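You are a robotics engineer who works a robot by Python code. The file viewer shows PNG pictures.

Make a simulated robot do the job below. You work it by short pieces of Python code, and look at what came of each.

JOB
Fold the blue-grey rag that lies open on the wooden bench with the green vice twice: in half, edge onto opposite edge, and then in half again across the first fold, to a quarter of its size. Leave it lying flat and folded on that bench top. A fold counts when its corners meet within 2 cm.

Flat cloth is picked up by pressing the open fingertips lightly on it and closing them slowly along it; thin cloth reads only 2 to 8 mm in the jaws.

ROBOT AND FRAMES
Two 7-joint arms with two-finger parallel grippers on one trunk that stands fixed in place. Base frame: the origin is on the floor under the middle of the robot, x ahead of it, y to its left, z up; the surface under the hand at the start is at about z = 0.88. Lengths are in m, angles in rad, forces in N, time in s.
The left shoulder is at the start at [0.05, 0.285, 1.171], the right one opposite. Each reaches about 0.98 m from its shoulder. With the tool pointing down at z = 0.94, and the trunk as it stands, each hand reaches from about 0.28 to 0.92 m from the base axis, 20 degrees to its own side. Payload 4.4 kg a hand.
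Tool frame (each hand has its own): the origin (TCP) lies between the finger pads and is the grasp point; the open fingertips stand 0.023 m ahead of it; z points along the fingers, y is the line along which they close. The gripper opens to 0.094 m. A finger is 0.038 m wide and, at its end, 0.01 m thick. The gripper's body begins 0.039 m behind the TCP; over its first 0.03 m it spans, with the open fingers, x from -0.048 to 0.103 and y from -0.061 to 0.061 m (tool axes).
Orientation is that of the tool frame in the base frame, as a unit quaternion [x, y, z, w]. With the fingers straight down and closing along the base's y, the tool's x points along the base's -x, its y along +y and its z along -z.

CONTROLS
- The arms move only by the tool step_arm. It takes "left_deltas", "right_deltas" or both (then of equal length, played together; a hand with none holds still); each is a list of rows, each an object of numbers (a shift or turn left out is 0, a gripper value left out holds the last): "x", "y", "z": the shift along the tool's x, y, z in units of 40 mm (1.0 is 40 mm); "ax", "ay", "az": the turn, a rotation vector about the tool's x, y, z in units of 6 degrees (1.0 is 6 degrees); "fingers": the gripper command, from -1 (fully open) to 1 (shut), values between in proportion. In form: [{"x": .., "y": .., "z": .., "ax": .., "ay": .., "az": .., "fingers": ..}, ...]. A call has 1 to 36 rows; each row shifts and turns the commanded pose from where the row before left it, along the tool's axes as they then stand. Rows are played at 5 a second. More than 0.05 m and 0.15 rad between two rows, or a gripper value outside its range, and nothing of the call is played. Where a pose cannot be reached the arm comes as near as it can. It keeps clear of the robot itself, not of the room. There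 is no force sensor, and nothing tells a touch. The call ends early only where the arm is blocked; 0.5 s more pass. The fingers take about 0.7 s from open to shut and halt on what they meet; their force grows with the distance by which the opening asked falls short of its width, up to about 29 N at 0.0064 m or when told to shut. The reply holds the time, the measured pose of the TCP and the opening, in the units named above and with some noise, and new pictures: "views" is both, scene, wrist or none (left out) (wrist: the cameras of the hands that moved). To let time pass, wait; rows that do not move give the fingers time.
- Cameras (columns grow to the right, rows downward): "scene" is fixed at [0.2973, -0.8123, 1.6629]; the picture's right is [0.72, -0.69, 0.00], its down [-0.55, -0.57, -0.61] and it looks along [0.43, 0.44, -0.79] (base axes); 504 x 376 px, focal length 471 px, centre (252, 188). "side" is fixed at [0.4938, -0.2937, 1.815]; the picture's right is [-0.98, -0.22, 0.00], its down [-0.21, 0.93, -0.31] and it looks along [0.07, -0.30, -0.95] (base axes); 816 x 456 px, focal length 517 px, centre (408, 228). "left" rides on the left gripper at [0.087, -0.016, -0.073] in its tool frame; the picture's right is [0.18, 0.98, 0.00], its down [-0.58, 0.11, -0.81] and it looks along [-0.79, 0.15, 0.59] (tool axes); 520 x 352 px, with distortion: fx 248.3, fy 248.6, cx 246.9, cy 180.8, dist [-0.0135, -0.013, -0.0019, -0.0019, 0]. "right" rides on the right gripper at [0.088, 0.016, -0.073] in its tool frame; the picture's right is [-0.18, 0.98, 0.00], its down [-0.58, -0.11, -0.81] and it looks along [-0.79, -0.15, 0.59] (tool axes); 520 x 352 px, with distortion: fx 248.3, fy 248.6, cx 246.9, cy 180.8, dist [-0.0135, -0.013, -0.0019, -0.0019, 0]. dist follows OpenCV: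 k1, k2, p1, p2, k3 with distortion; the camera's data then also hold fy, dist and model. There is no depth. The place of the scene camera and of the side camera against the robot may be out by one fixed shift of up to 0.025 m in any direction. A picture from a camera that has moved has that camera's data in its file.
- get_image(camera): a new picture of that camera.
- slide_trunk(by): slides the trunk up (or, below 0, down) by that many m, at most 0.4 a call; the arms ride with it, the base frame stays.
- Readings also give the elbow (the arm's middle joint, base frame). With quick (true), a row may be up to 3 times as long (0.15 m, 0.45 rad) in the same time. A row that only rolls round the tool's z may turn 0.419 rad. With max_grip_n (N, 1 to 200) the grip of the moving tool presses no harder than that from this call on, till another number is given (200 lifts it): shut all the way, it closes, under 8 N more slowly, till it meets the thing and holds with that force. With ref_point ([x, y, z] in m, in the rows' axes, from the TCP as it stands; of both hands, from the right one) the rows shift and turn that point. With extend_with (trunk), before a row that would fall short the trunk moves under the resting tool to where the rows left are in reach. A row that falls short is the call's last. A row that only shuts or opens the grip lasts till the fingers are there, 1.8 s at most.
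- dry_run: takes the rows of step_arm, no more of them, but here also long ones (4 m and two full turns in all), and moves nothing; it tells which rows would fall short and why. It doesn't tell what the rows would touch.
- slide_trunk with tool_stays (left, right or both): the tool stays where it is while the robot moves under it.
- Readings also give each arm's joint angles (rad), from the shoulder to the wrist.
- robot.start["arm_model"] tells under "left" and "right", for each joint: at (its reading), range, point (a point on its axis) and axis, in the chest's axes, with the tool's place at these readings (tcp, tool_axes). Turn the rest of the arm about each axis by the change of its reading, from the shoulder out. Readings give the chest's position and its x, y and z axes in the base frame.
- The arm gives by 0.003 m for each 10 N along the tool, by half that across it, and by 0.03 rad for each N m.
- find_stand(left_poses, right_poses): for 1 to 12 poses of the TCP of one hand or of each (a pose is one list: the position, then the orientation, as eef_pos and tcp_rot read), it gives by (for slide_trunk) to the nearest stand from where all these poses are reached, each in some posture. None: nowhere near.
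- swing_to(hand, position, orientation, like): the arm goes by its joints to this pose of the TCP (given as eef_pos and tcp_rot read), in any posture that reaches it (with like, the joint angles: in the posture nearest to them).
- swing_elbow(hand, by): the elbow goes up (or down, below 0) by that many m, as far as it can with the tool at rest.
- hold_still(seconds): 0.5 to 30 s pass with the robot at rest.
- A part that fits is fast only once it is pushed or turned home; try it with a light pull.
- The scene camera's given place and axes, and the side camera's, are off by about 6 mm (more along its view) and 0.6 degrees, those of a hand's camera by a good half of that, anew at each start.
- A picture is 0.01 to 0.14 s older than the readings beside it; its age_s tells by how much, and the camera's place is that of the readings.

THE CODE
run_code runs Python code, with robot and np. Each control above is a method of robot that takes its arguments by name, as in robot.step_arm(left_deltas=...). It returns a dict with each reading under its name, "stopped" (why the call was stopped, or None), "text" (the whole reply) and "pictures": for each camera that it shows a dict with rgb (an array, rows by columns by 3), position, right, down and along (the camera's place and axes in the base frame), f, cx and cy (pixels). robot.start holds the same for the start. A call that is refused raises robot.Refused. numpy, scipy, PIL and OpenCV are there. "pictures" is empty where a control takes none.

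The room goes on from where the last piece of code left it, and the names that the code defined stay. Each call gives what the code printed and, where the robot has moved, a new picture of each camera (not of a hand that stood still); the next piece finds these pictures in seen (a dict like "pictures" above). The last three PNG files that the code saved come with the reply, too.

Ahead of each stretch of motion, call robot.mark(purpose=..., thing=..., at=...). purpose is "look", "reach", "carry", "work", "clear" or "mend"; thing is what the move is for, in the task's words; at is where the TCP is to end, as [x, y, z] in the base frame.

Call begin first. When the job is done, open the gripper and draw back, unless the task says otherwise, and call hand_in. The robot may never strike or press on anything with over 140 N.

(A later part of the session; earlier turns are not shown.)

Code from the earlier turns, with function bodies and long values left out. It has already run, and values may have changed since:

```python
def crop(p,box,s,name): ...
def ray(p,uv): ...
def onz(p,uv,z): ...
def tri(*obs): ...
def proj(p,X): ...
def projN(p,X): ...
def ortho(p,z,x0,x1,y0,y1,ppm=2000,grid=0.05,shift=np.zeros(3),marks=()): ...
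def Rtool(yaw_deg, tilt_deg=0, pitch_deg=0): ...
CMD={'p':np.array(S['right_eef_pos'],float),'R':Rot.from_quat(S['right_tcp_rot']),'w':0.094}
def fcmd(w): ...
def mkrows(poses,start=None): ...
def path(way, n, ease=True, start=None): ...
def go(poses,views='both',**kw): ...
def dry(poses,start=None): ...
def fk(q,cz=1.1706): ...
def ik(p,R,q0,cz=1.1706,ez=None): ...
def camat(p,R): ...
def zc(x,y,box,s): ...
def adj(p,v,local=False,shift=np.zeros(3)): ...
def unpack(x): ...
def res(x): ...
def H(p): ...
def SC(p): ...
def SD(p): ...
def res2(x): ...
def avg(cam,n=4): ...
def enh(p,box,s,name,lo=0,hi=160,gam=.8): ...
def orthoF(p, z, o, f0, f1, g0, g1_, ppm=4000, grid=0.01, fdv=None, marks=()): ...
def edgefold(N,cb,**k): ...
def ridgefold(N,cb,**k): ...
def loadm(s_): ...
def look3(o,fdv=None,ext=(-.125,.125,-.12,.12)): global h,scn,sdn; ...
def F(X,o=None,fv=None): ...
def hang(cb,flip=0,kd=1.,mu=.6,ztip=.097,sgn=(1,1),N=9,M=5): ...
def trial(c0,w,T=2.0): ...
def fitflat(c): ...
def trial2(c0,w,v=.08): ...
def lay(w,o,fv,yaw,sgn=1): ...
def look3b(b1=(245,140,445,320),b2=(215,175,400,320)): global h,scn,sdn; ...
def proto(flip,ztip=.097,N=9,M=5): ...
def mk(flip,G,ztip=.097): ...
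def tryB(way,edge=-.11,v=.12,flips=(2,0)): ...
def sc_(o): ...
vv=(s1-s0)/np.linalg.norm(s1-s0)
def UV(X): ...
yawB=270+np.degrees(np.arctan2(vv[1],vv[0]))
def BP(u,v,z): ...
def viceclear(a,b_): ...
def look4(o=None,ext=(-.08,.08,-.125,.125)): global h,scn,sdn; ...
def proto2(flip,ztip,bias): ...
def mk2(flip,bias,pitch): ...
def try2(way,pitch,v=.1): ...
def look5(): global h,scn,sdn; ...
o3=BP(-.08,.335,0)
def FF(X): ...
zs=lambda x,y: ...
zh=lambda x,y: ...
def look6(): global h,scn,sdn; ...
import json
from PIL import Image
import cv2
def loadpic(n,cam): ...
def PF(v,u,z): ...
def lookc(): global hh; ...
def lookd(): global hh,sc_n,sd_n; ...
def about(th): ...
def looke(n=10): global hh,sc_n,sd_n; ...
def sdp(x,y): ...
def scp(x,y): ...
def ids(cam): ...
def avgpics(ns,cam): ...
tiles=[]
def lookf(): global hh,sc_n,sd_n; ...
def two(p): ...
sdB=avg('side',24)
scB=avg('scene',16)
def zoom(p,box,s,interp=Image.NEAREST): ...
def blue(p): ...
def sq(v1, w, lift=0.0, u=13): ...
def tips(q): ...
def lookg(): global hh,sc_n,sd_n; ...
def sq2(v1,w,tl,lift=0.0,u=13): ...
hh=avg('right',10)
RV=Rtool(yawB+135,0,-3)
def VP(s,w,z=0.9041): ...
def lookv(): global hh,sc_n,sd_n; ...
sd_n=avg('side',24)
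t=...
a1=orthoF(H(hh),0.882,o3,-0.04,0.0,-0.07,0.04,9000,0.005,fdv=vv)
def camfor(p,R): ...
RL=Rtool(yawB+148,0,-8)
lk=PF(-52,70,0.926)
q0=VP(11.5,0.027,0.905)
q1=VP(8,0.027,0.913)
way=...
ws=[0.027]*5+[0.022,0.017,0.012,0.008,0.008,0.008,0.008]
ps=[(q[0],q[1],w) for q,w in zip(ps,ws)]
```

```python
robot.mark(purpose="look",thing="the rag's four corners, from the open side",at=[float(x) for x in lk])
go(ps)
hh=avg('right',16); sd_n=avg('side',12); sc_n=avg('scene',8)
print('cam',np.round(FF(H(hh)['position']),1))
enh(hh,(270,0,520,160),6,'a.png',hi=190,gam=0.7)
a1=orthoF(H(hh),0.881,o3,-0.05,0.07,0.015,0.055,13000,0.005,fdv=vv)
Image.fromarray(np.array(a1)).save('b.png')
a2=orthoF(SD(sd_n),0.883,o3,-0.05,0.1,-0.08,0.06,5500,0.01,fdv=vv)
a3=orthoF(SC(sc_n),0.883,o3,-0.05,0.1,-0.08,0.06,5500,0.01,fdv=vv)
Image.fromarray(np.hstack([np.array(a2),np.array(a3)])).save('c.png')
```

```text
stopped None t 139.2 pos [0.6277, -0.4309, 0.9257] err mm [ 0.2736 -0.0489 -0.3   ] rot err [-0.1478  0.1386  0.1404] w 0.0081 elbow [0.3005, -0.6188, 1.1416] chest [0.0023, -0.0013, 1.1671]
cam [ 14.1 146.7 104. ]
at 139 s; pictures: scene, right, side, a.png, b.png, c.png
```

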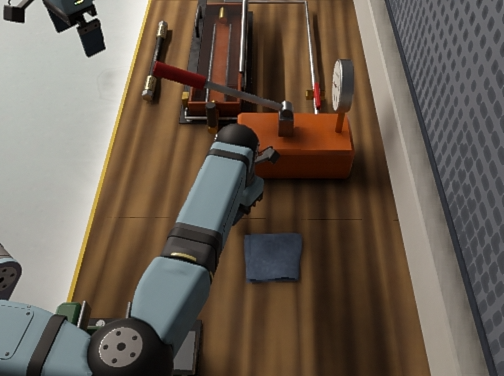

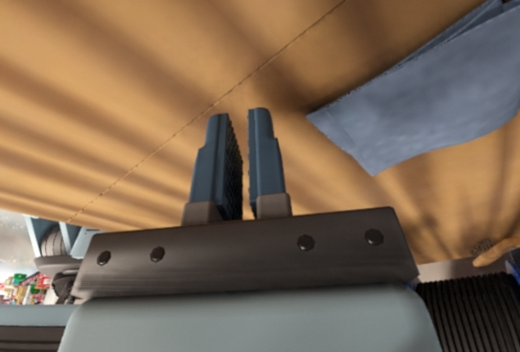

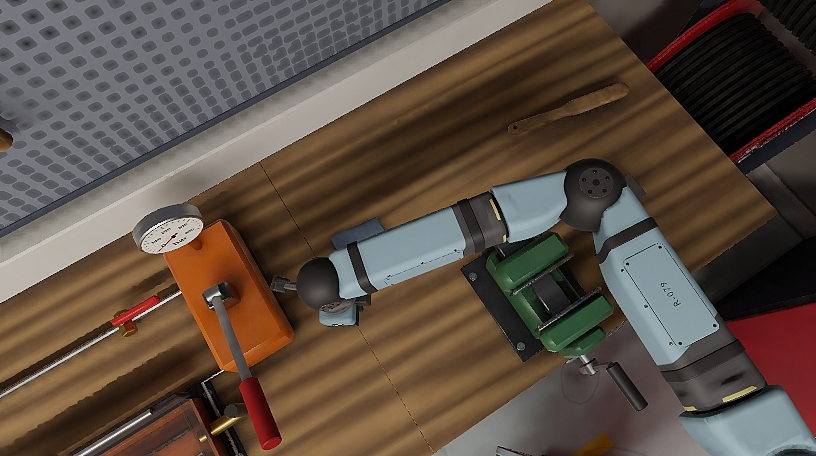

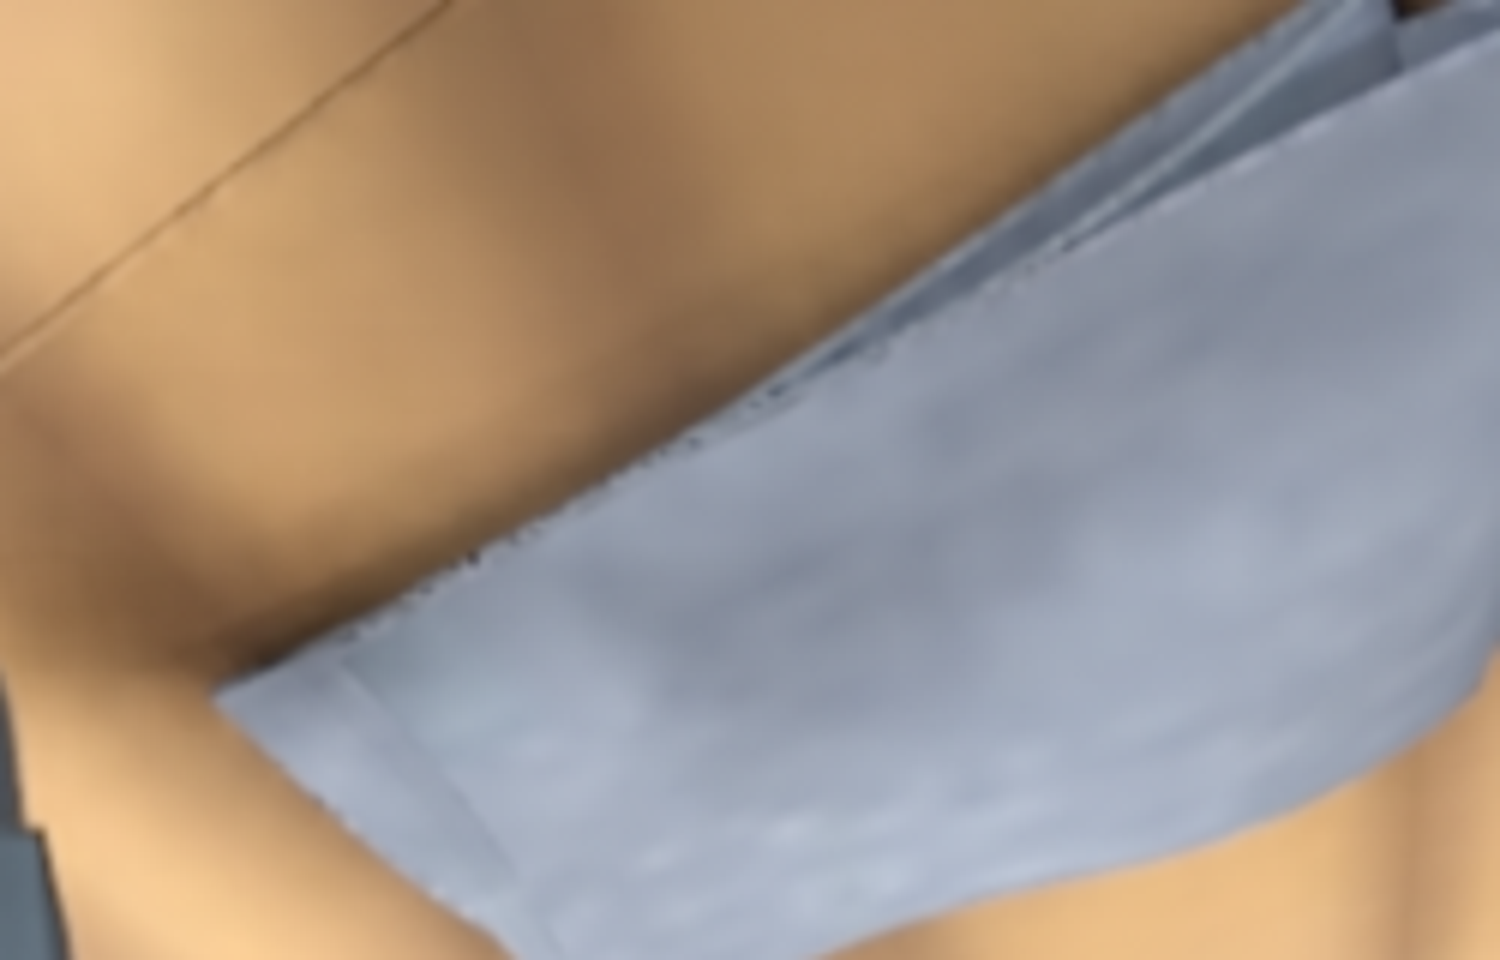

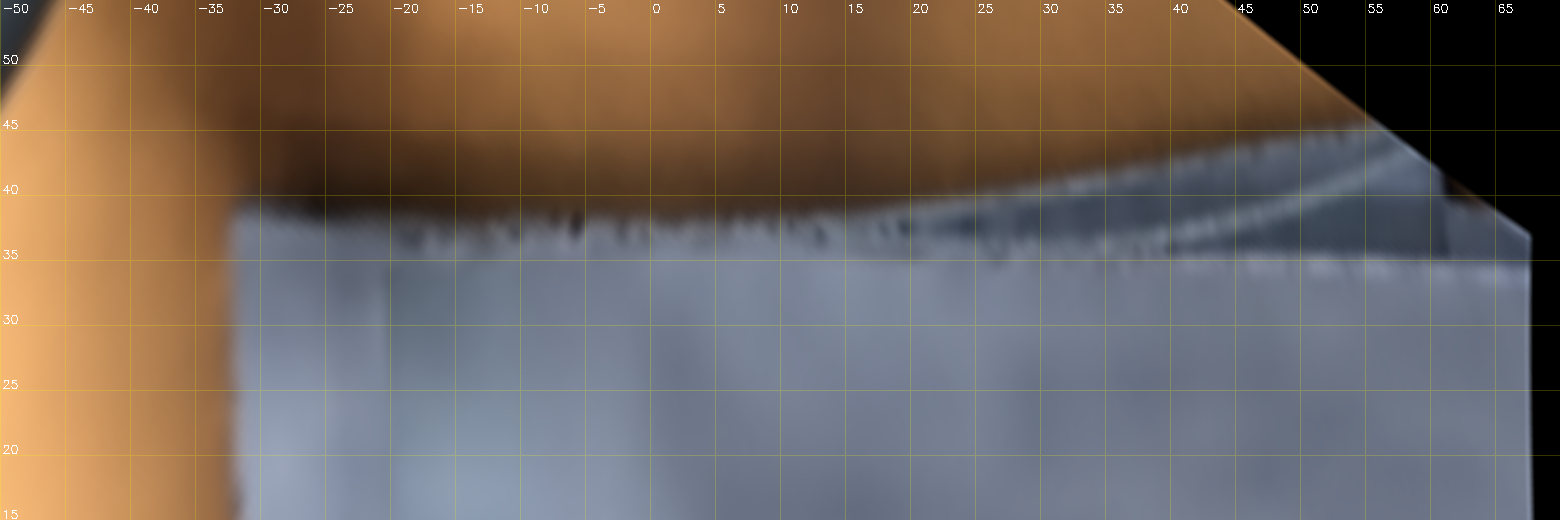

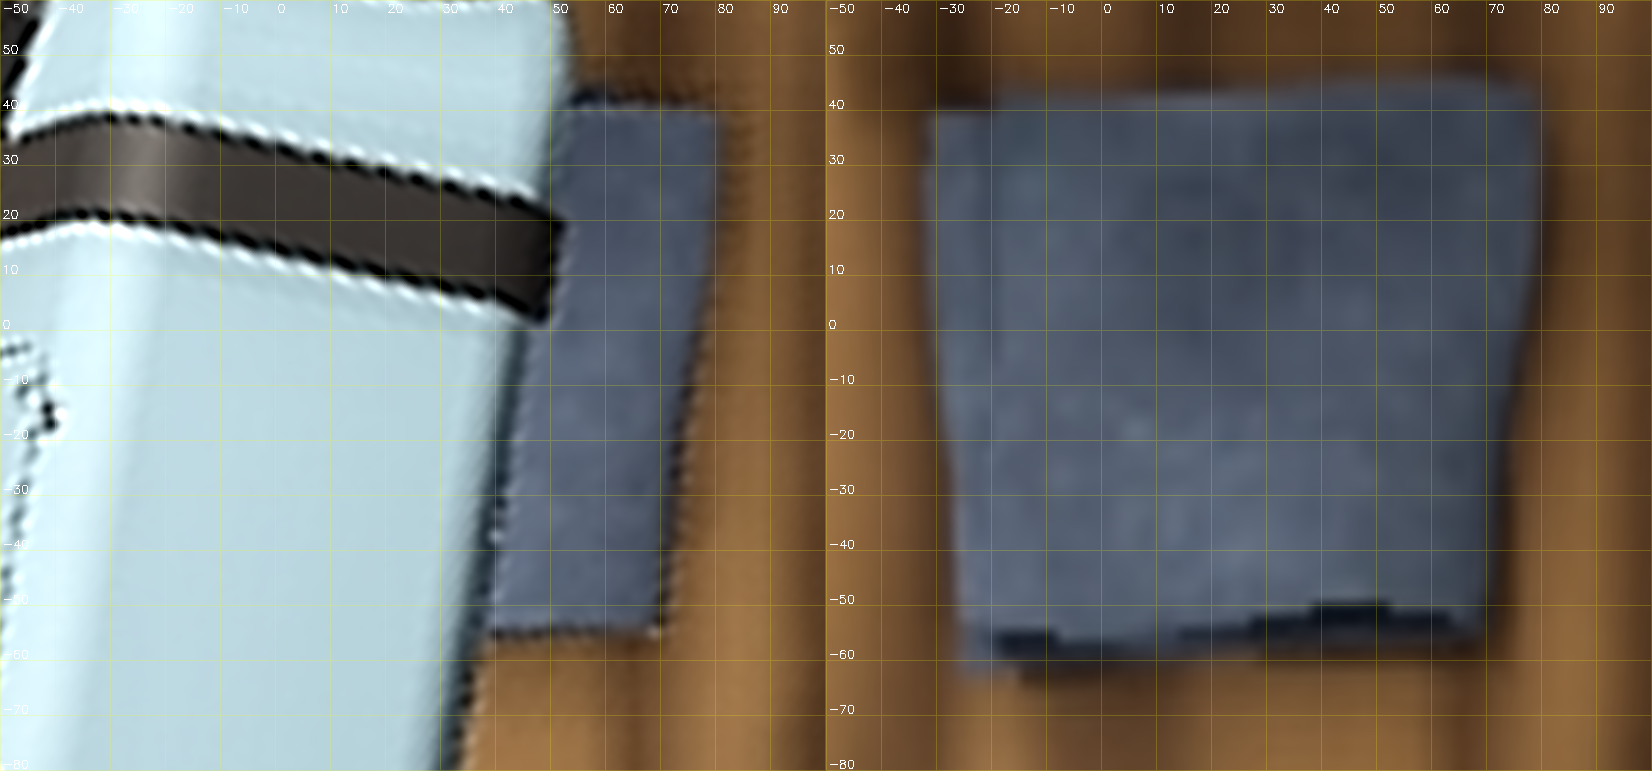

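```python
S=ids('side'); grp=[];prev=None
for n in [n for n in S if n<307]:
    g=loadpic(n,'side')['rgb'].astype(float)
    if prev is not None and (np.abs(cv2.blur(g,(5,5))-cv2.blur(prev,(5,5))).max(axis=2)>40).sum()<30: grp[-1].append(n)
    else: grp.append([n])
    prev=g
print([g[0] for g in grp])
tiles=[]
for gq in grp:
    d=avgpics(gq,'side'); im=d['rgb'][170:456,270:560].copy()
    cv2.putText(im,str(gq[0]),(5,25),cv2.FONT_HERSHEY_SIMPLEX,0.8,(255,255,255),2); tiles.append(im)
while len(tiles)%7: tiles.append(tiles[0]*0)
Image.fromarray(np.vstack([np.hstack(tiles[i:i+7]) for i in range(0,len(tiles),7)])).save('a.png')
```

```text
Traceback (most recent call last):
  File "code106", line 3, in <module>
    g=loadpic(n,'side')['rgb'].astype(float)
      ~~~~~~~^^^^^^^^^^
  File "code68", line 4, in loadpic
    j=json.load(open(f'pics/{n}_{cam}.json')); d={k:(np.array(v) if isinstance(v,list) else v) for k,v in j.items()}
                ~~~~^^^^^^^^^^^^^^^^^^^^^^^^
FileNotFoundError: [Errno 2] No such file or directory: 'pics/0_side.json'
at 139 s; pictures: none, as the robot has not moved
```

```python
def loadpic(n,cam):
    j=json.load(open(f'pics/{n:03d}_{cam}.json')); d={k:(np.array(v) if isinstance(v,list) else v) for k,v in j.items()}
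    d['rgb']=np.array(Image.open(f'pics/{n:03d}_{cam}.png').convert('RGB')); return d
S=ids('side'); grp=[];prev=None
for n in [n for n in S if n<307]:
    g=loadpic(n,'side')['rgb'].astype(float)
    if prev is not None and (np.abs(cv2.blur(g,(5,5))-cv2.blur(prev,(5,5))).max(axis=2)>40).sum()<30: grp[-1].append(n)
    else: grp.append([n])
    prev=g
print([g[0] for g in grp])
tiles=[]
for gq in grp:
    d=avgpics(gq,'side'); im=d['rgb'][170:456,270:560].copy()
    cv2.putText(im,str(gq[0]),(5,25),cv2.FONT_HERSHEY_SIMPLEX,0.8,(255,255,255),2); tiles.append(im)
while len(tiles)%7: tiles.append(tiles[0]*0)
Image.fromarray(np.vstack([np.hstack(tiles[i:i+7]) for i in range(0,len(tiles),7)])).save('a.png')
```

```text
[0, 14, 17, 20, 23, 25, 54, 68, 86, 100, 114, 135, 156, 163, 170, 178, 186, 196, 205, 214, 223, 233, 242, 251, 262, 270, 282, 292, 302]
at 139 s; pictures: none, as the robot has not moved
```

View /workdir/runs/start0/a.png

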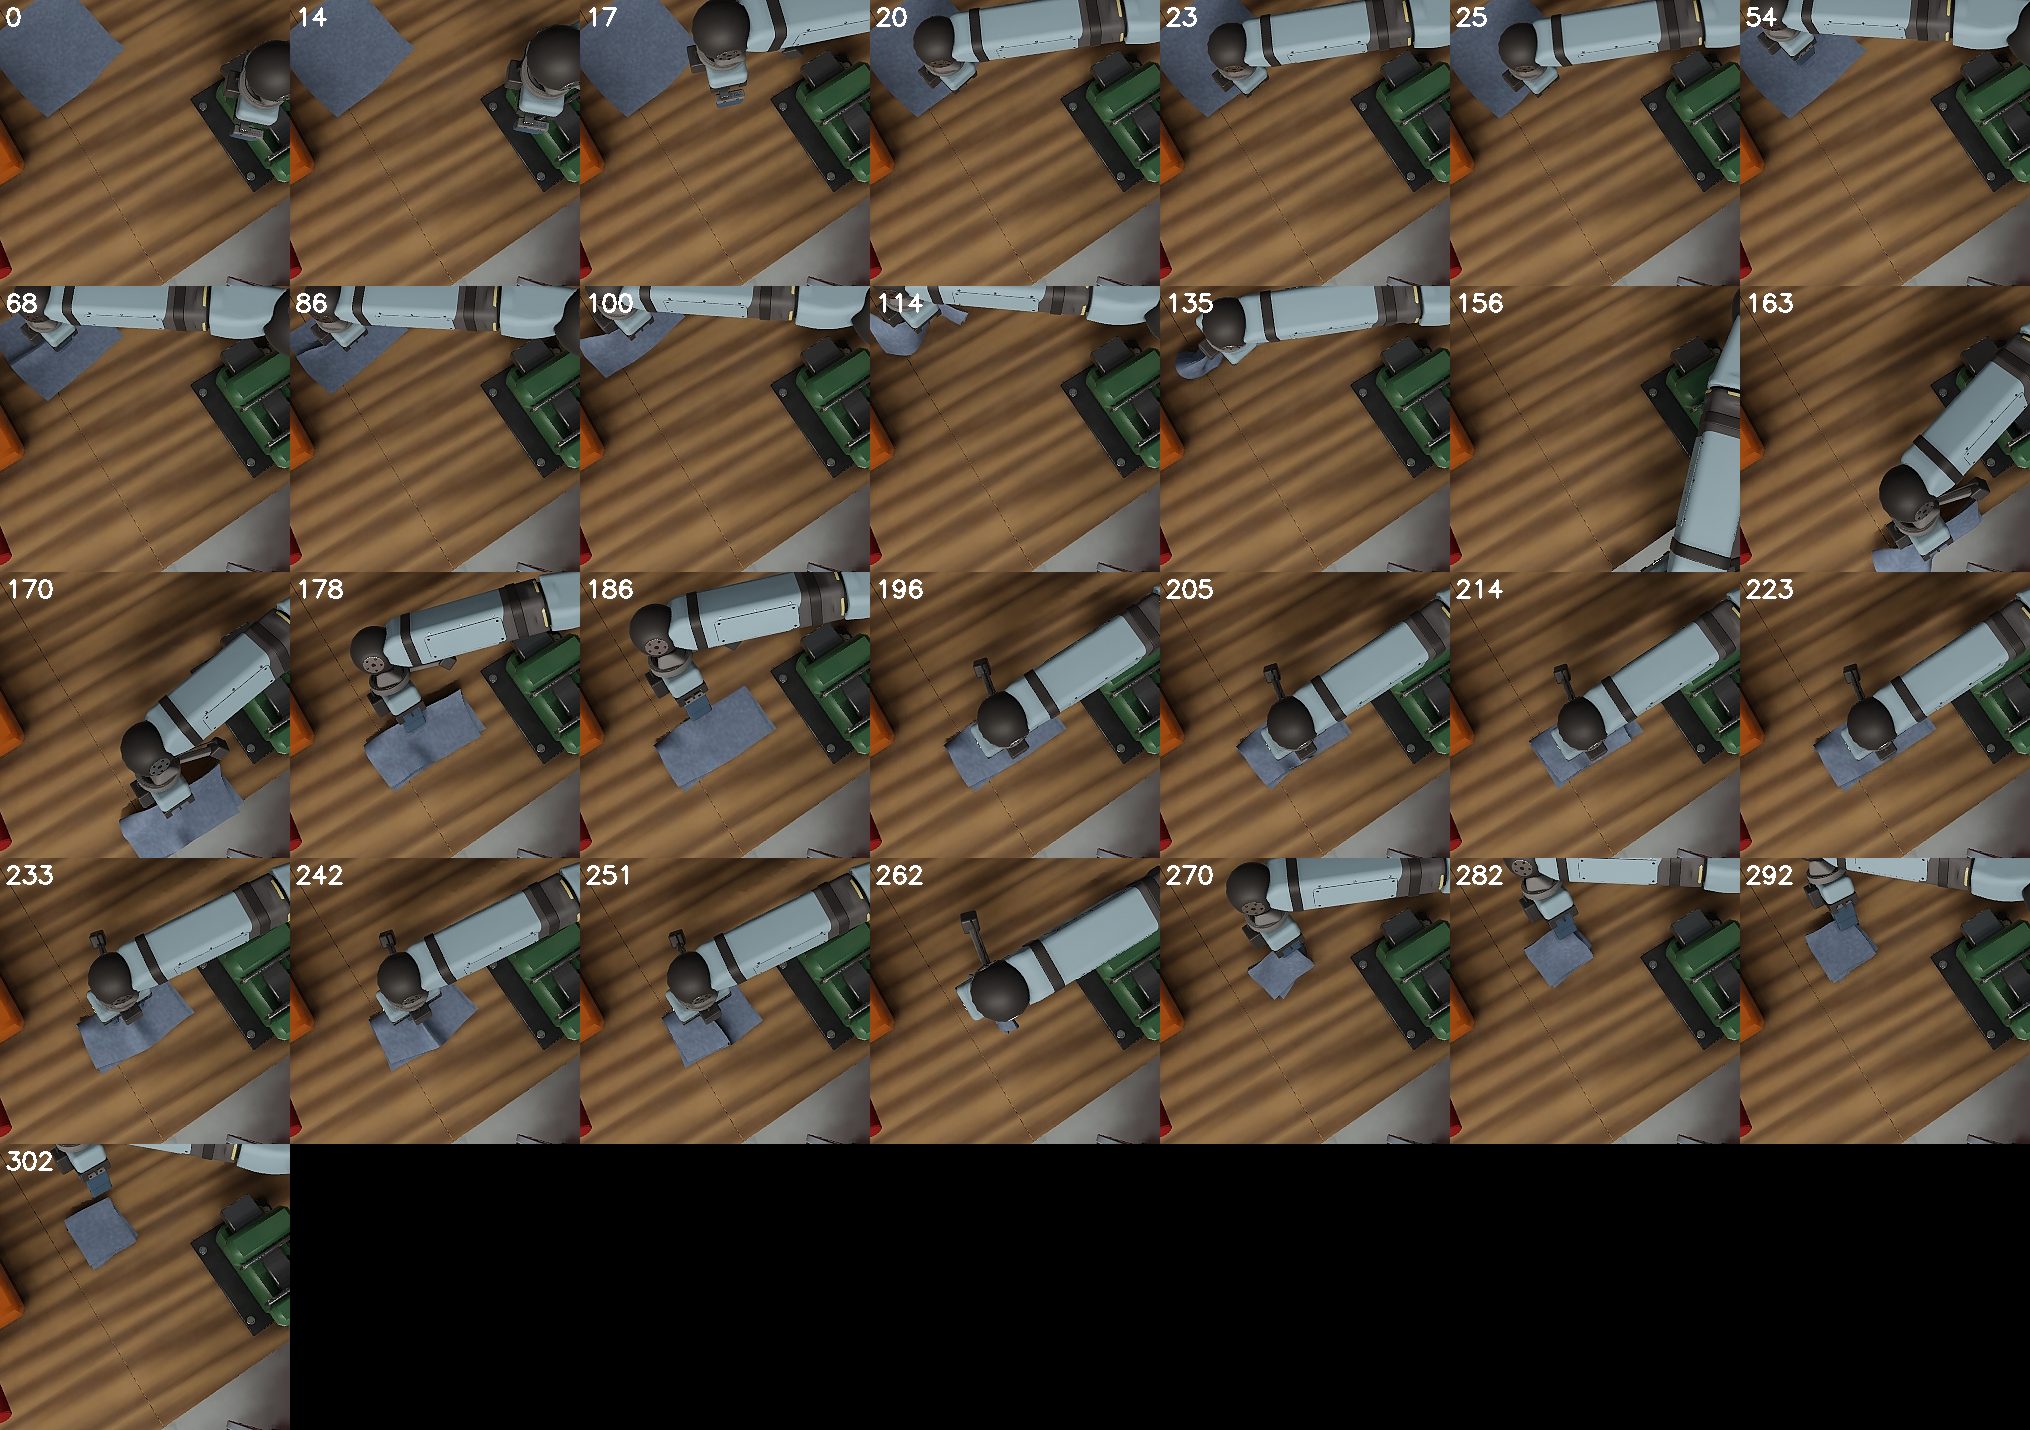

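```python
G={g[0]:g for g in grp}
d0=avgpics(G[0]+G[14][:1],'side'); d1=avgpics(G[186],'side'); d2=avgpics(G[251],'side'); d3=avgpics(G[233],'side')
a1=np.array(orthoF(SD(d0),0.881,o3,-0.04,0.22,-0.08,0.18,4000,0.01,fdv=vv))
Image.fromarray(a1).save('a.png')
t=[np.array(orthoF(SD(d),0.882,o3,-0.22,-0.08,-0.09,0.15,4400,0.01,fdv=vv)) for d in (d1,d3,d2)]
Image.fromarray(np.hstack(t)).save('b.png')
```

```text
at 139 s; pictures: a.png, b.png
```

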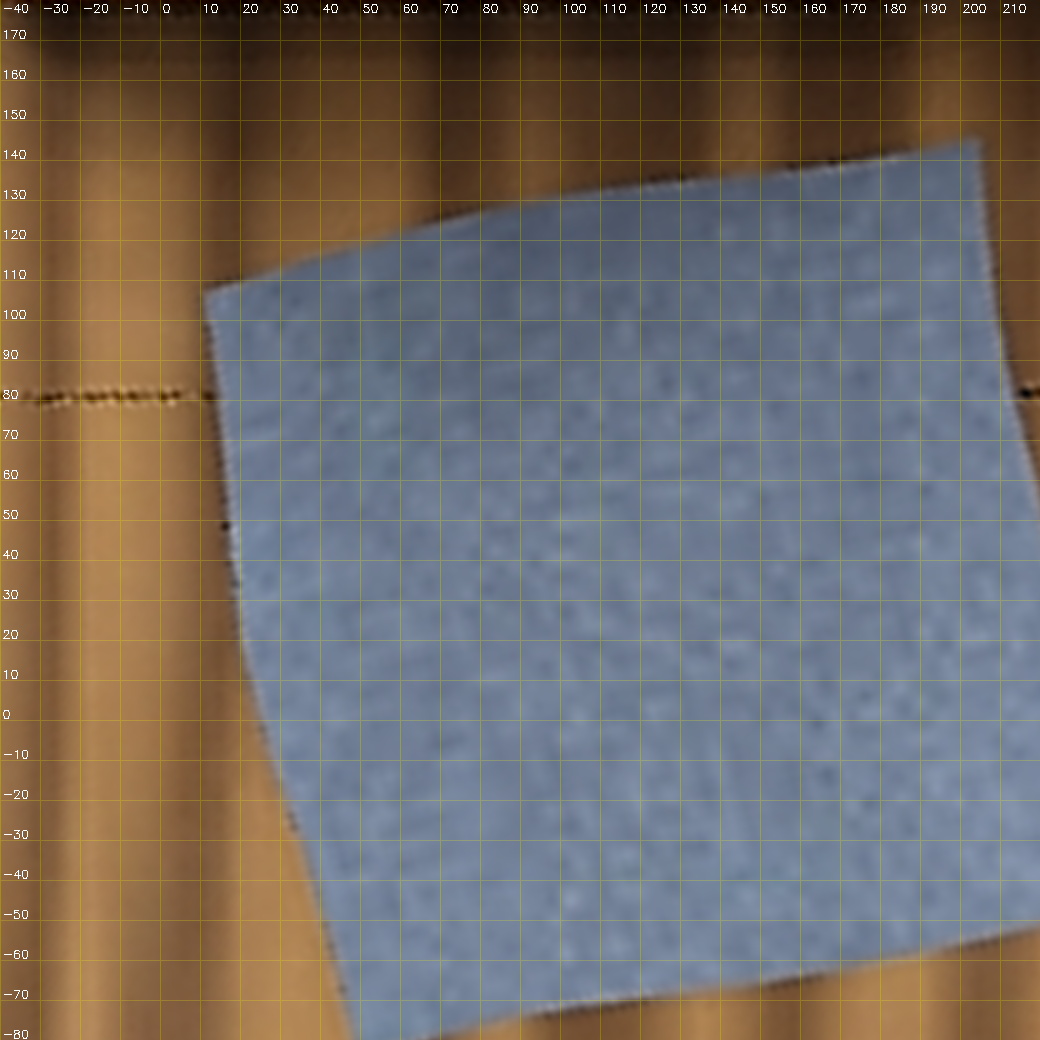

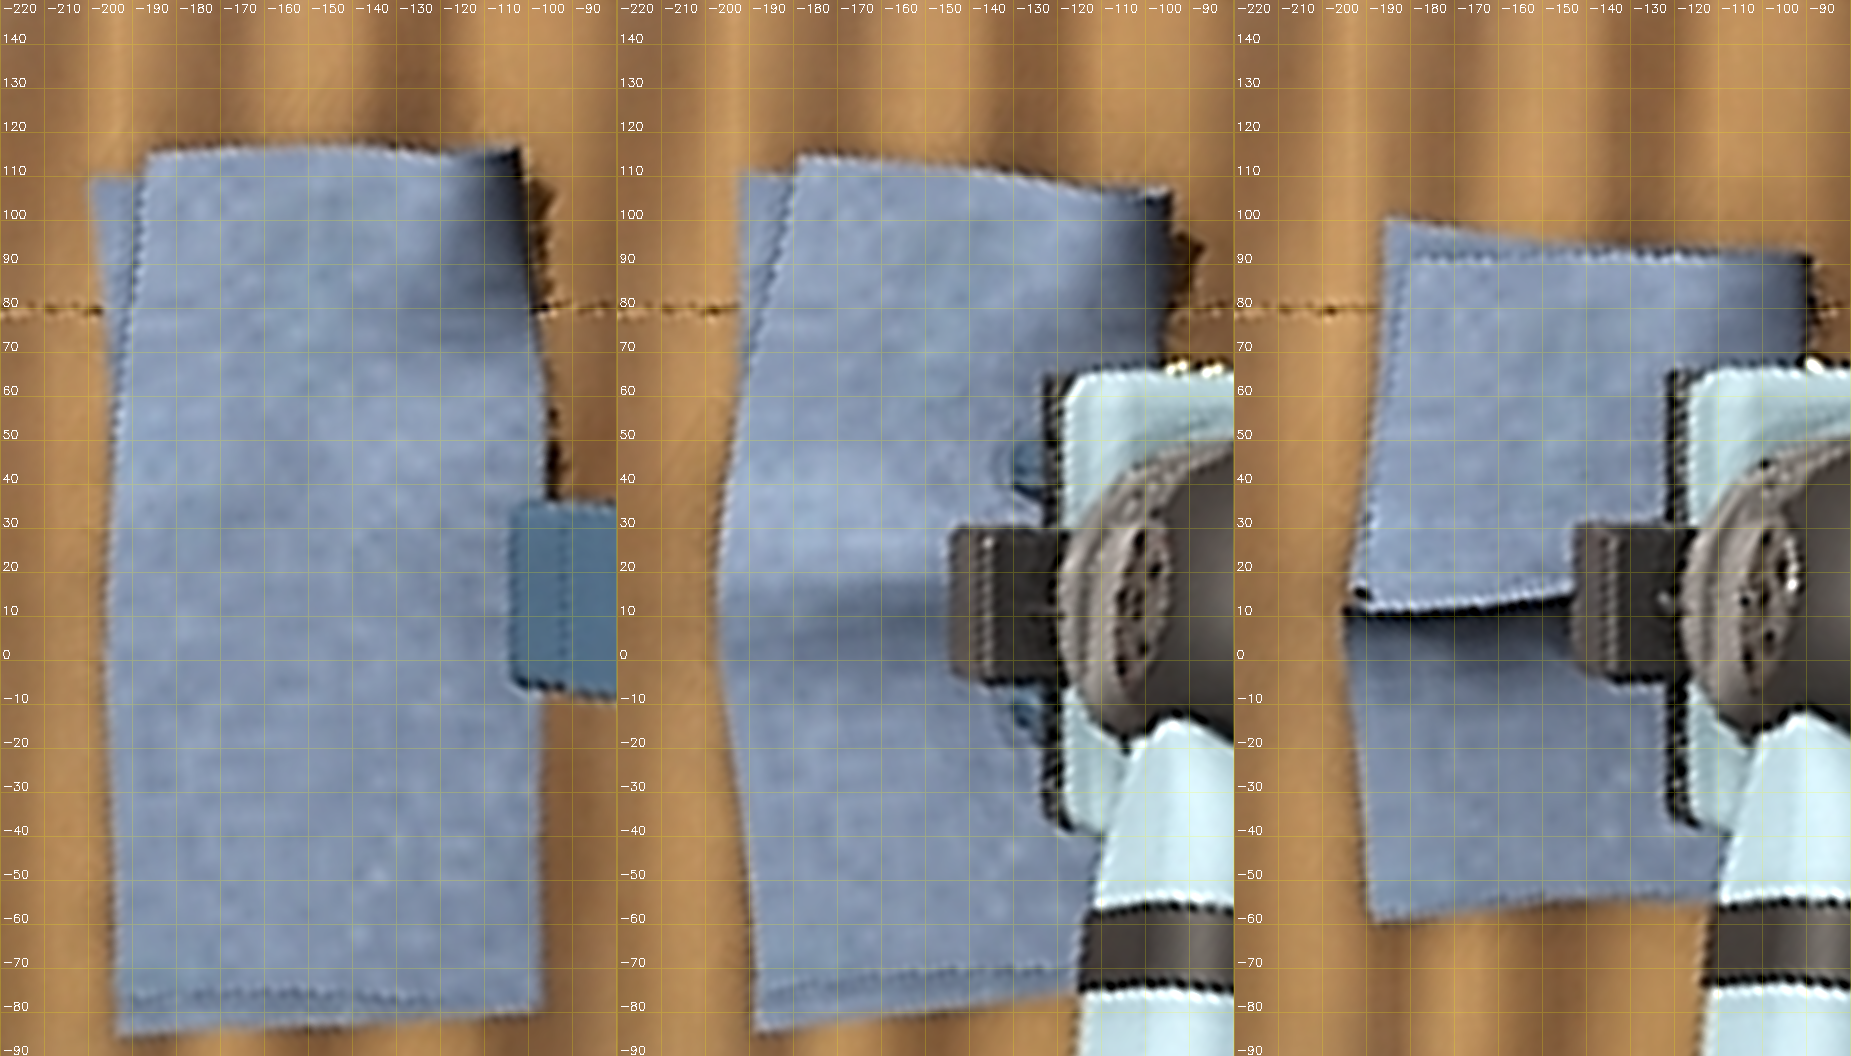

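```python
enh(sdB,(130,20,470,230),4,'a.png',hi=255,gam=0.8)
enh(scB,(330,100,504,376),4,'b.png',hi=255,gam=0.8)
d0s=avgpics(G[0],'side')
a1=np.array(orthoF(SD(sdB),0.880,o3,0.2,0.42,-0.15,0.15,3000,0.01,fdv=vv))
a2=np.array(orthoF(SC(scB),0.880,o3,0.2,0.42,-0.15,0.15,3000,0.01,fdv=vv))
Image.fromarray(np.hstack([a1,a2])).save('c.png')
print(np.round(FF(SD(sdB)['position'])),np.round(FF(SC(scB)['position'])))
```

```text
[-236.   61.  939.] [  -6. -450.  788.]
at 139 s; pictures: a.png, b.png, c.png
```

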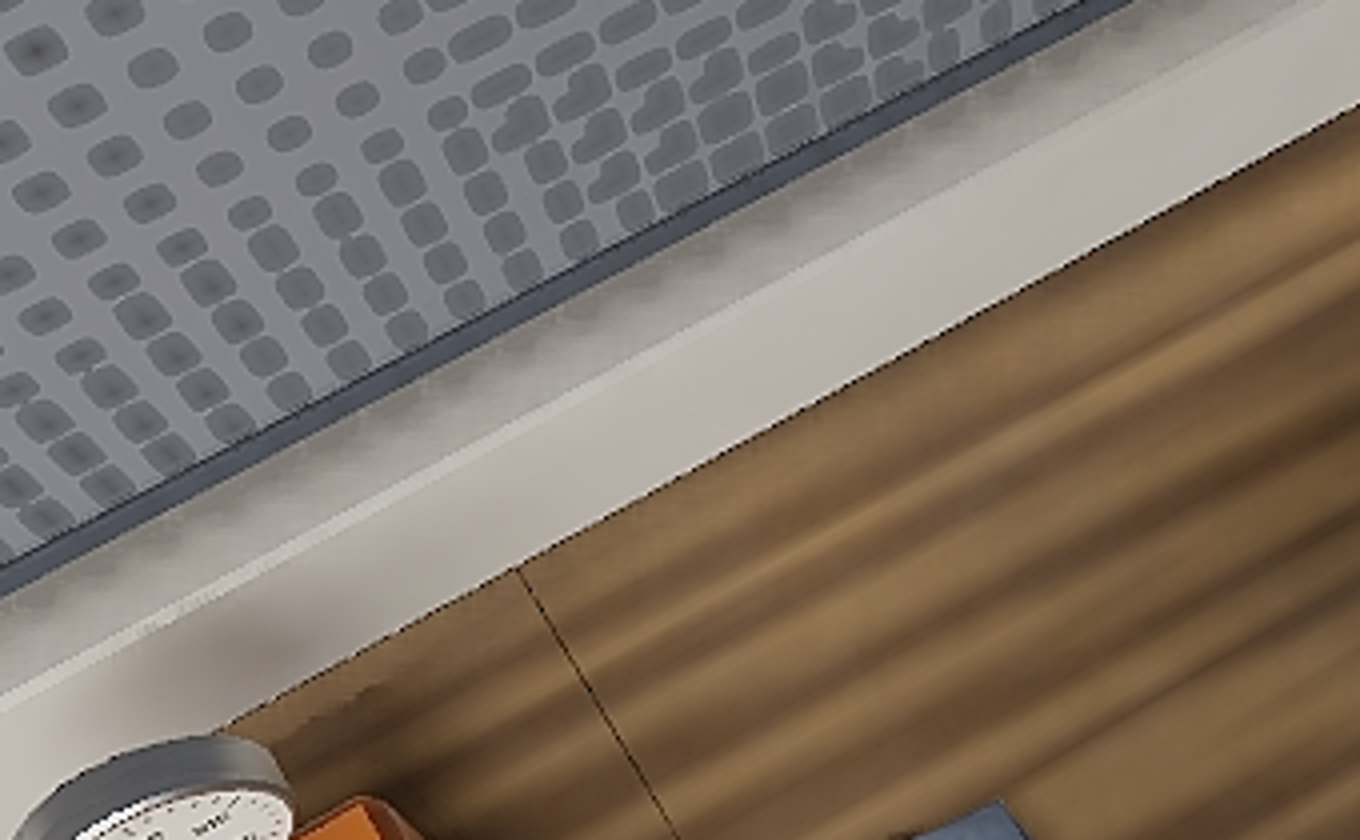

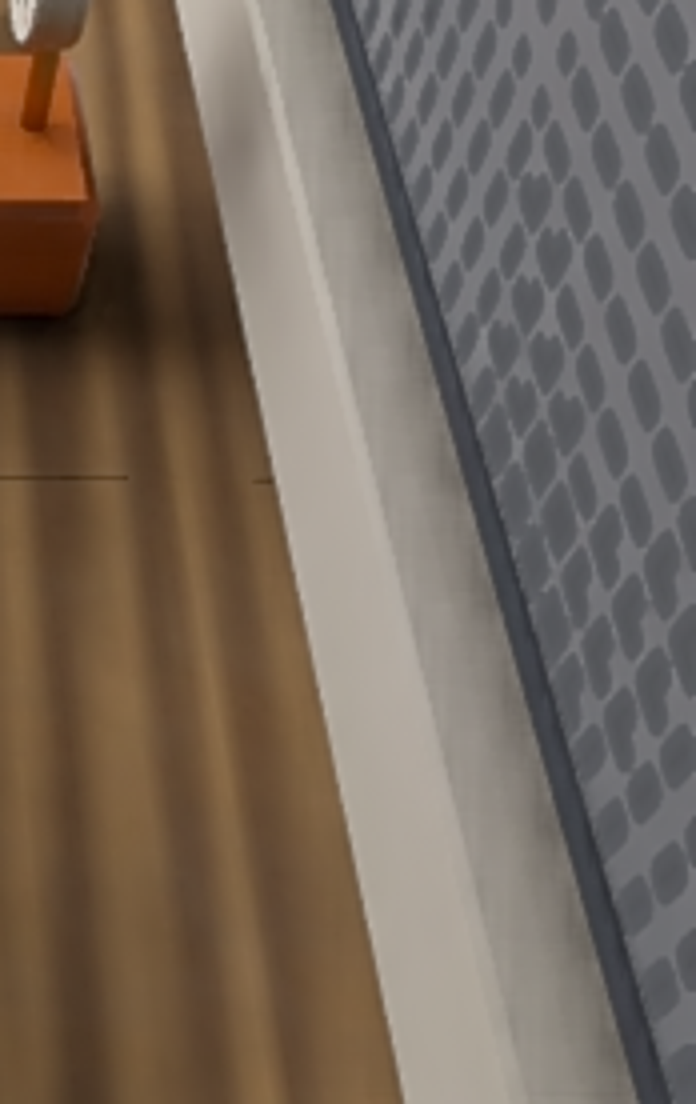

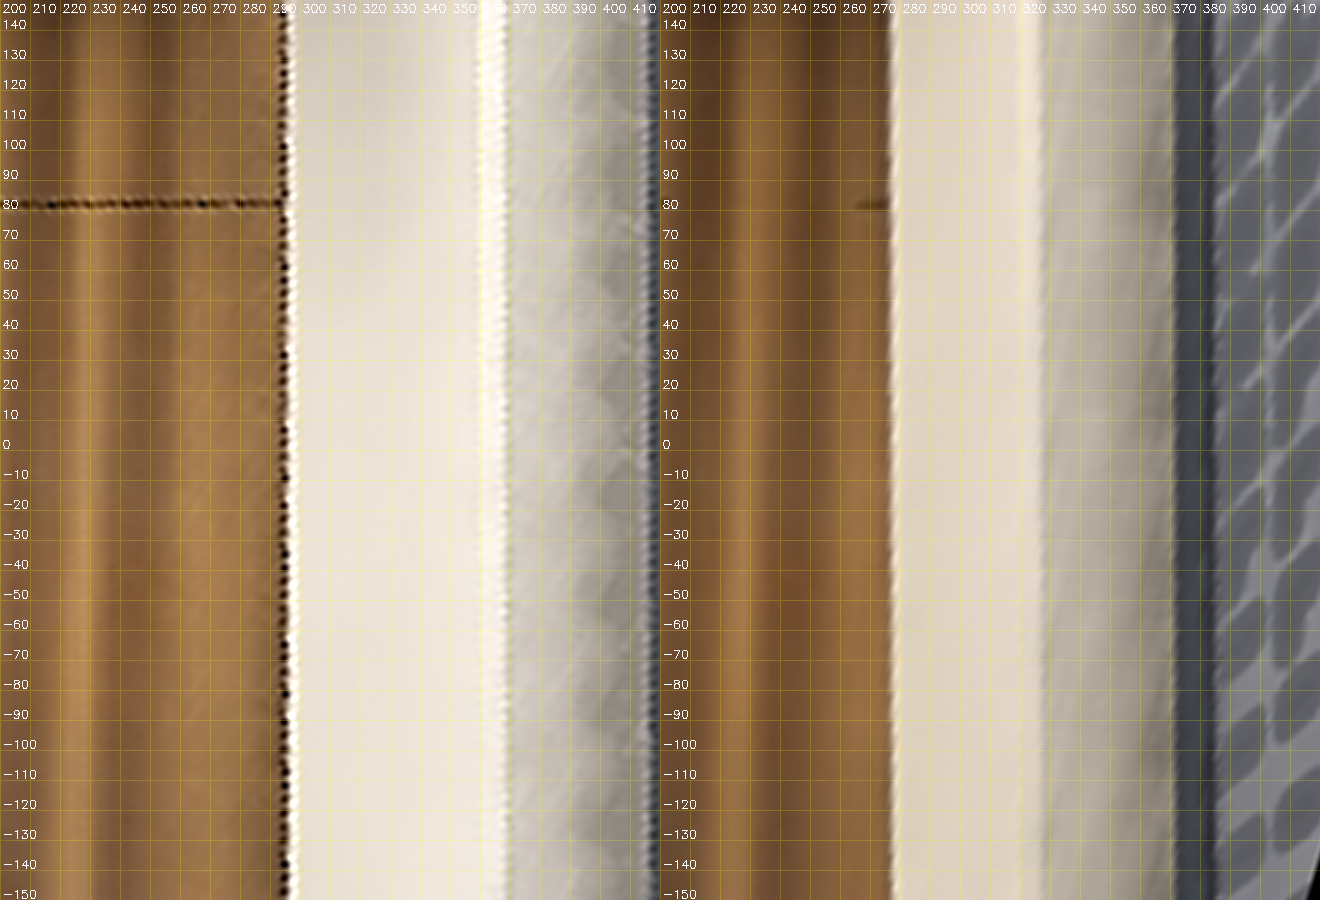

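```python
d0=avgpics(G[0],'side')
a1=np.array(orthoF(SD(blue(d0)),0.881,o3,0.0,0.26,-0.10,0.16,4000,0.01,fdv=vv))
Image.fromarray(a1).save('a.png')
# outline of the open rag, to a part of a pixel
im=np.array(orthoF(SD(blue(d0)),0.881,o3,0.0,0.26,-0.10,0.16,4000,10.0,fdv=vv))[...,2]
m=(cv2.GaussianBlur(im,(0,0),2)>165).astype(np.uint8)
cs,_=cv2.findContours(m,cv2.RETR_EXTERNAL,cv2.CHAIN_APPROX_NONE); c_=max(cs,key=cv2.contourArea)[:,0,:].astype(float)
P=np.c_[c_[:,0]/4,160-c_[:,1]/4]; ce=P.mean(0); cor=[]
for ang in (56,146,236,326):
    dv=np.array([np.cos(np.radians(ang)),np.sin(np.radians(ang))]); cor.append(P[np.argmax((P-ce)@dv)])
cor=np.array(cor); print(cor.round(1),[round(float(np.linalg.norm(cor[i]-cor[(i+1)%4])),1) for i in range(4)],np.linalg.norm(cor[0]-cor[2]).round(1),np.linalg.norm(cor[1]-cor[3]).round(1))
Rr=ids('right'); sel=[n for n in Rr if 183<=n<=301]
g2=[];prev=None
for n in sel:
    g=loadpic(n,'right')['rgb'].astype(float)
    if prev is not None and (np.abs(cv2.blur(g,(5,5))-cv2.blur(prev,(5,5))).max(axis=2)>25).sum()<30: g2[-1].append(n)
    else: g2.append([n])
    prev=g
tiles=[]
for gq in g2:
    im=avgpics(gq,'right')['rgb'][:250].copy(); im=np.clip((im/170.)**0.8*255,0,255).astype(np.uint8)
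    cv2.putText(im,str(gq[0]),(5,245),cv2.FONT_HERSHEY_SIMPLEX,0.8,(255,255,255),2); tiles.append(im)
while len(tiles)%3: tiles.append(tiles[0]*0)
Image.fromarray(np.vstack([np.hstack(tiles[i:i+3]) for i in range(0,len(tiles),3)])).save('b.png')
```

```text
[[204.  145. ]
 [ 11.  106.8]
 [ 50.  -84.5]
 [243.  -46.2]] [196.8, 195.2, 196.8, 195.2] 276.4 277.9
at 139 s; pictures: a.png, b.png
```

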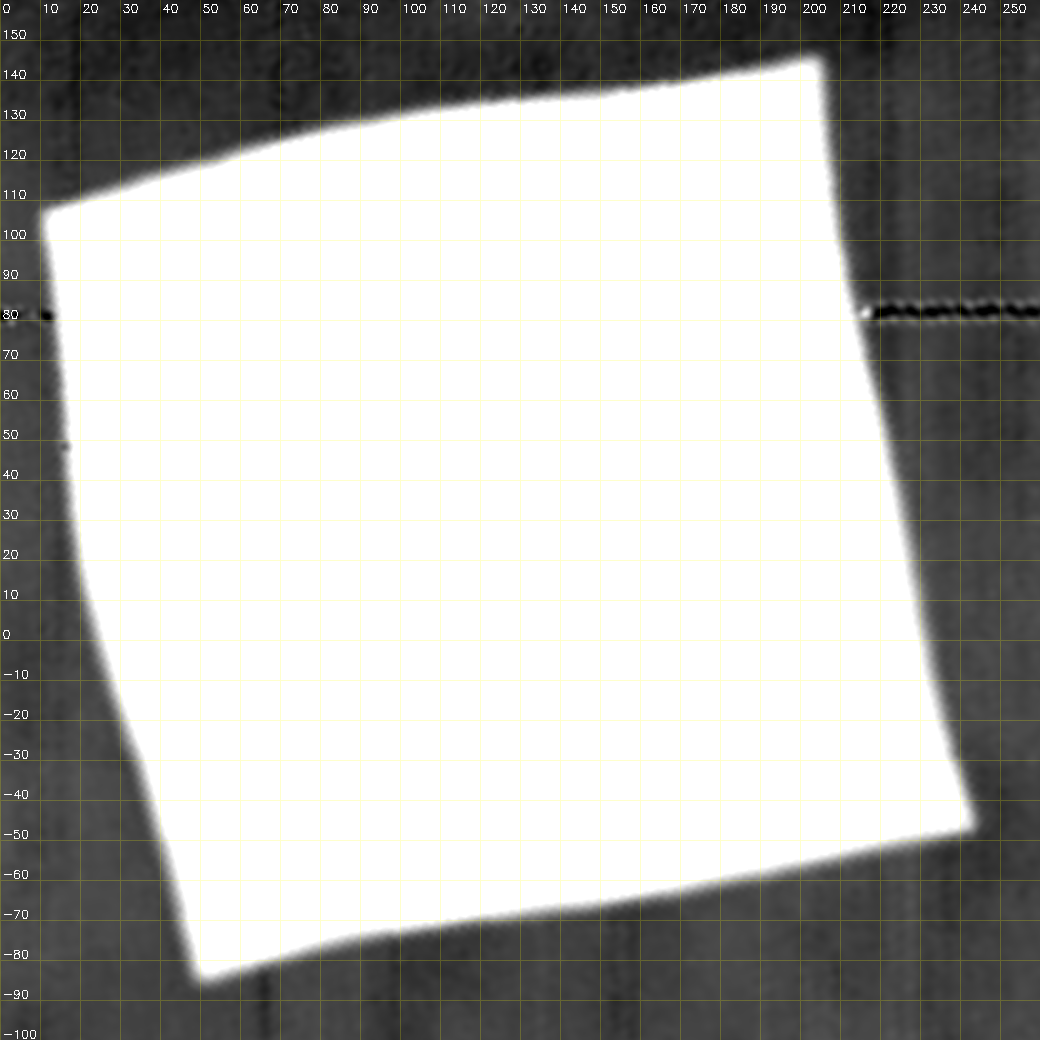

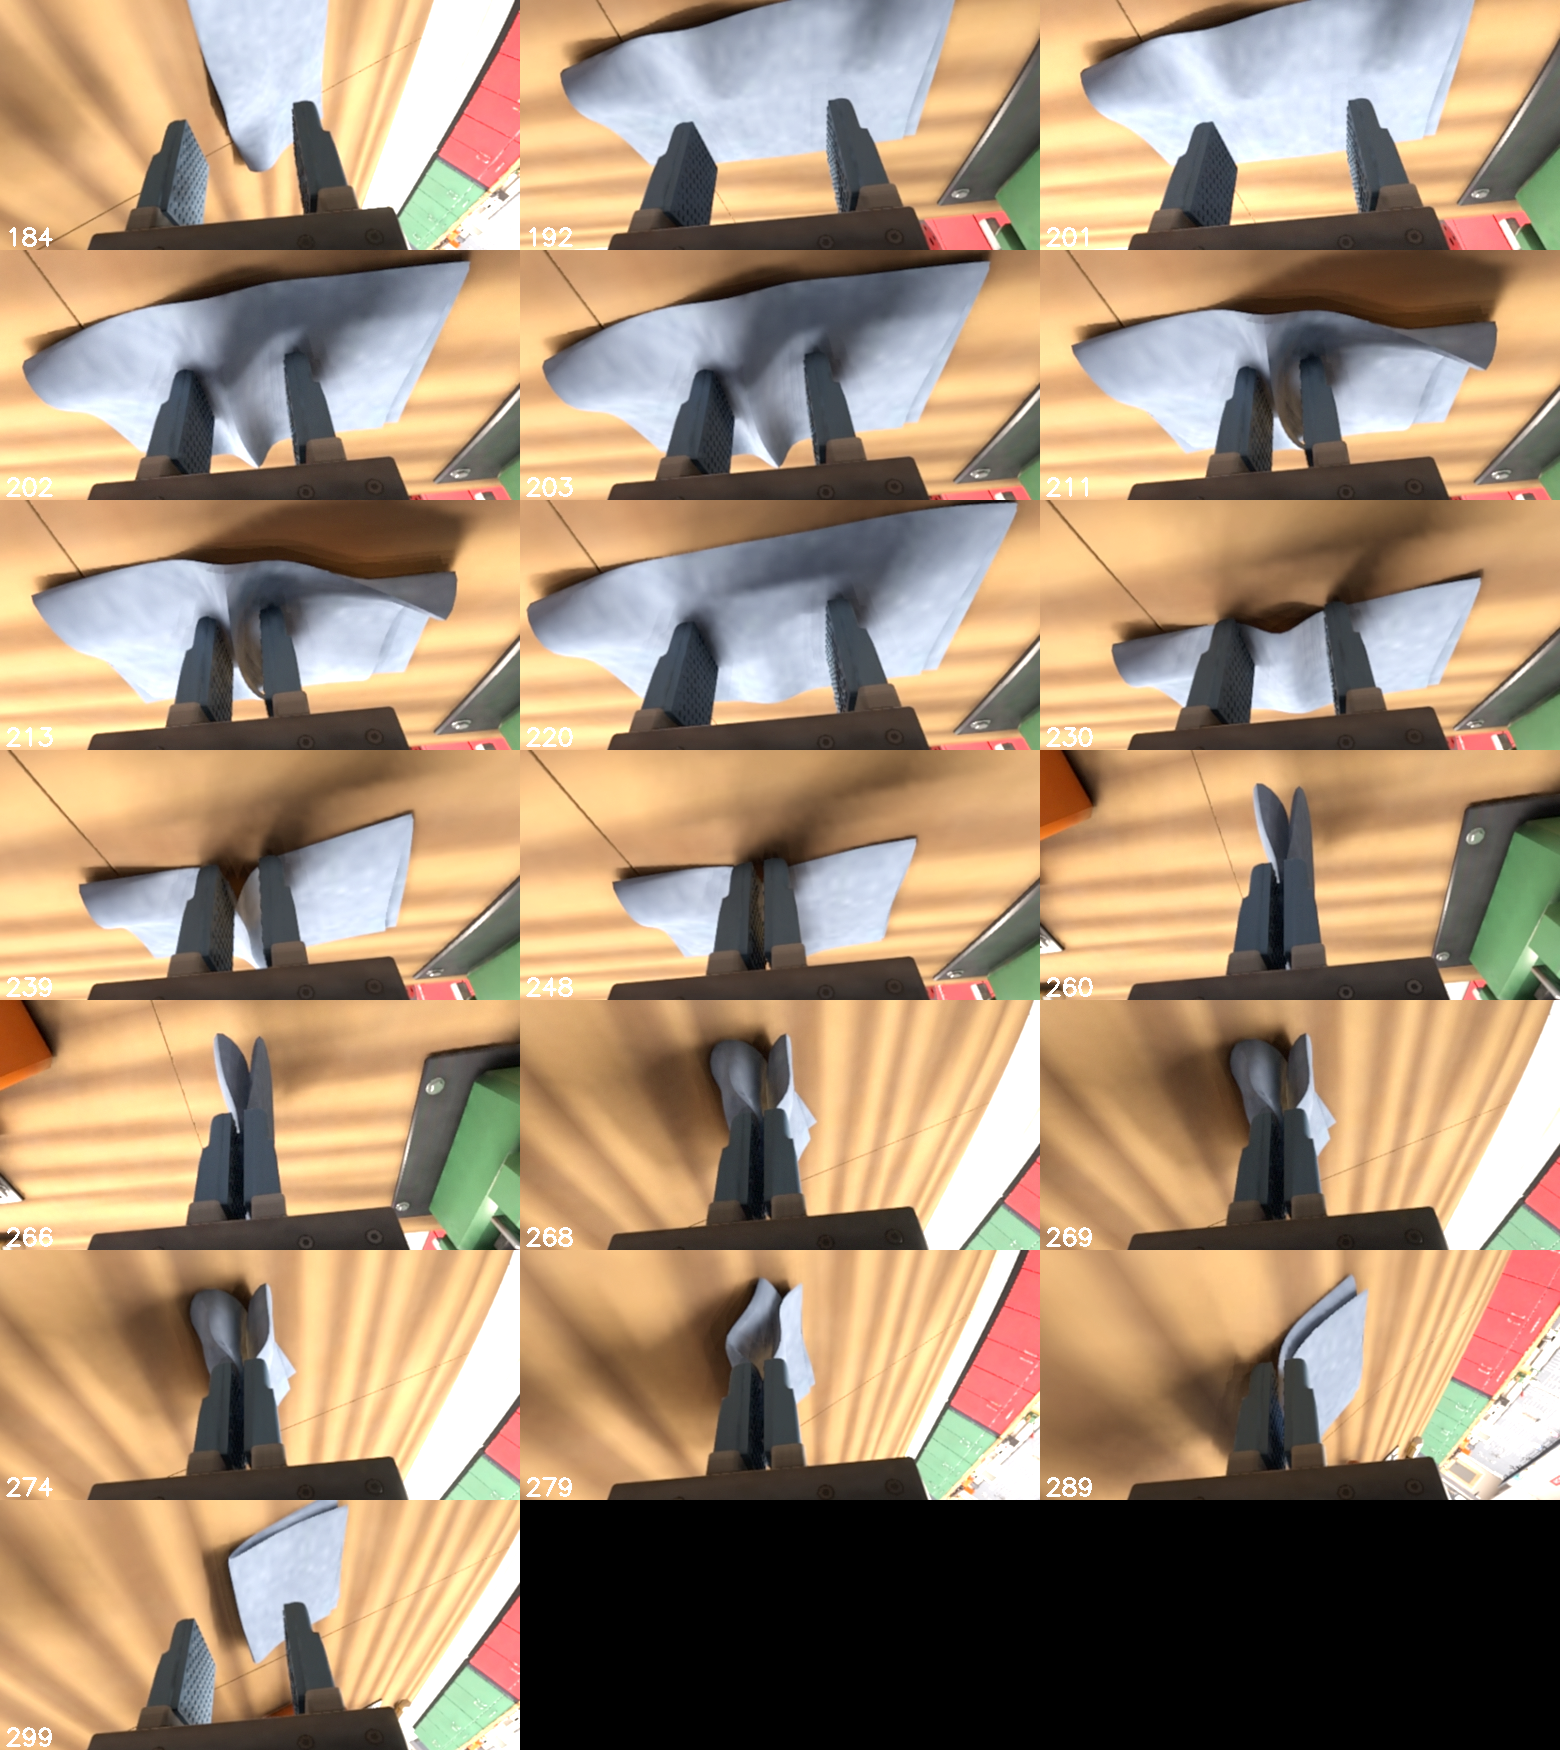

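```python
R5=Rtool(yawB+92,0,-3)
a=PF(-57.5,17,0.9042)
way=[(PF(-58,48,0.928),Rtool(yawB+122,0,-5),0.014),(PF(-59,22,0.920),Rtool(yawB+96,0,-3),0.02),(PF(-57.5,17,0.9075),R5,0.02)]
ps=path(way,10)+[(a,R5,0.02)]
ws=[0.008,0.008,0.012,0.016,0.02]+[0.02]*6
ps=[(q[0],q[1],w) for q,w in zip(ps,ws)]
prev=CMD['R']
for q in ps:
    M=q[1].as_matrix()
    cs=[FF(q[0]+M@np.array([sx*0.0185,sy*(q[2]/2+0.01),0.0234])) for sx in (1,-1) for sy in (1,-1)]
    print(np.round(FF(q[0]),1),round(np.degrees((prev.inv()*q[1]).magnitude()),1),'max v',round(max(c[0] for c in cs),1),'min z',round(min(c[2] for c in cs),1)); prev=q[1]
```

```text
[-53.1  67.2  46.7] 3.5 max v -32.8 min z 21.0
[-54.5  62.9  47.4] 5.3 max v -33.8 min z 21.9
[-56.1  57.3  47.9] 6.6 max v -33.5 min z 22.5
[-57.5  50.8  48. ] 7.5 max v -33.8 min z 22.9
[-58.6  43.6  47.8] 7.7 max v -34.7 min z 22.9
[-59.4  35.7  46.3] 7.5 max v -36.8 min z 21.6
[-59.6  28.3  43.7] 7.1 max v -38.5 min z 19.2
[-59.1  22.7  40.5] 6.2 max v -39.6 min z 16.2
[-58.3  19.1  34.3] 3.1 max v -39.7 min z 10.0
[-57.5  17.   27.5] 1.8 max v -39.6 min z 3.2
[-57.5  17.   24.2] 0.0 max v -39.6 min z -0.1
at 139 s; pictures: none, as the robot has not moved
```

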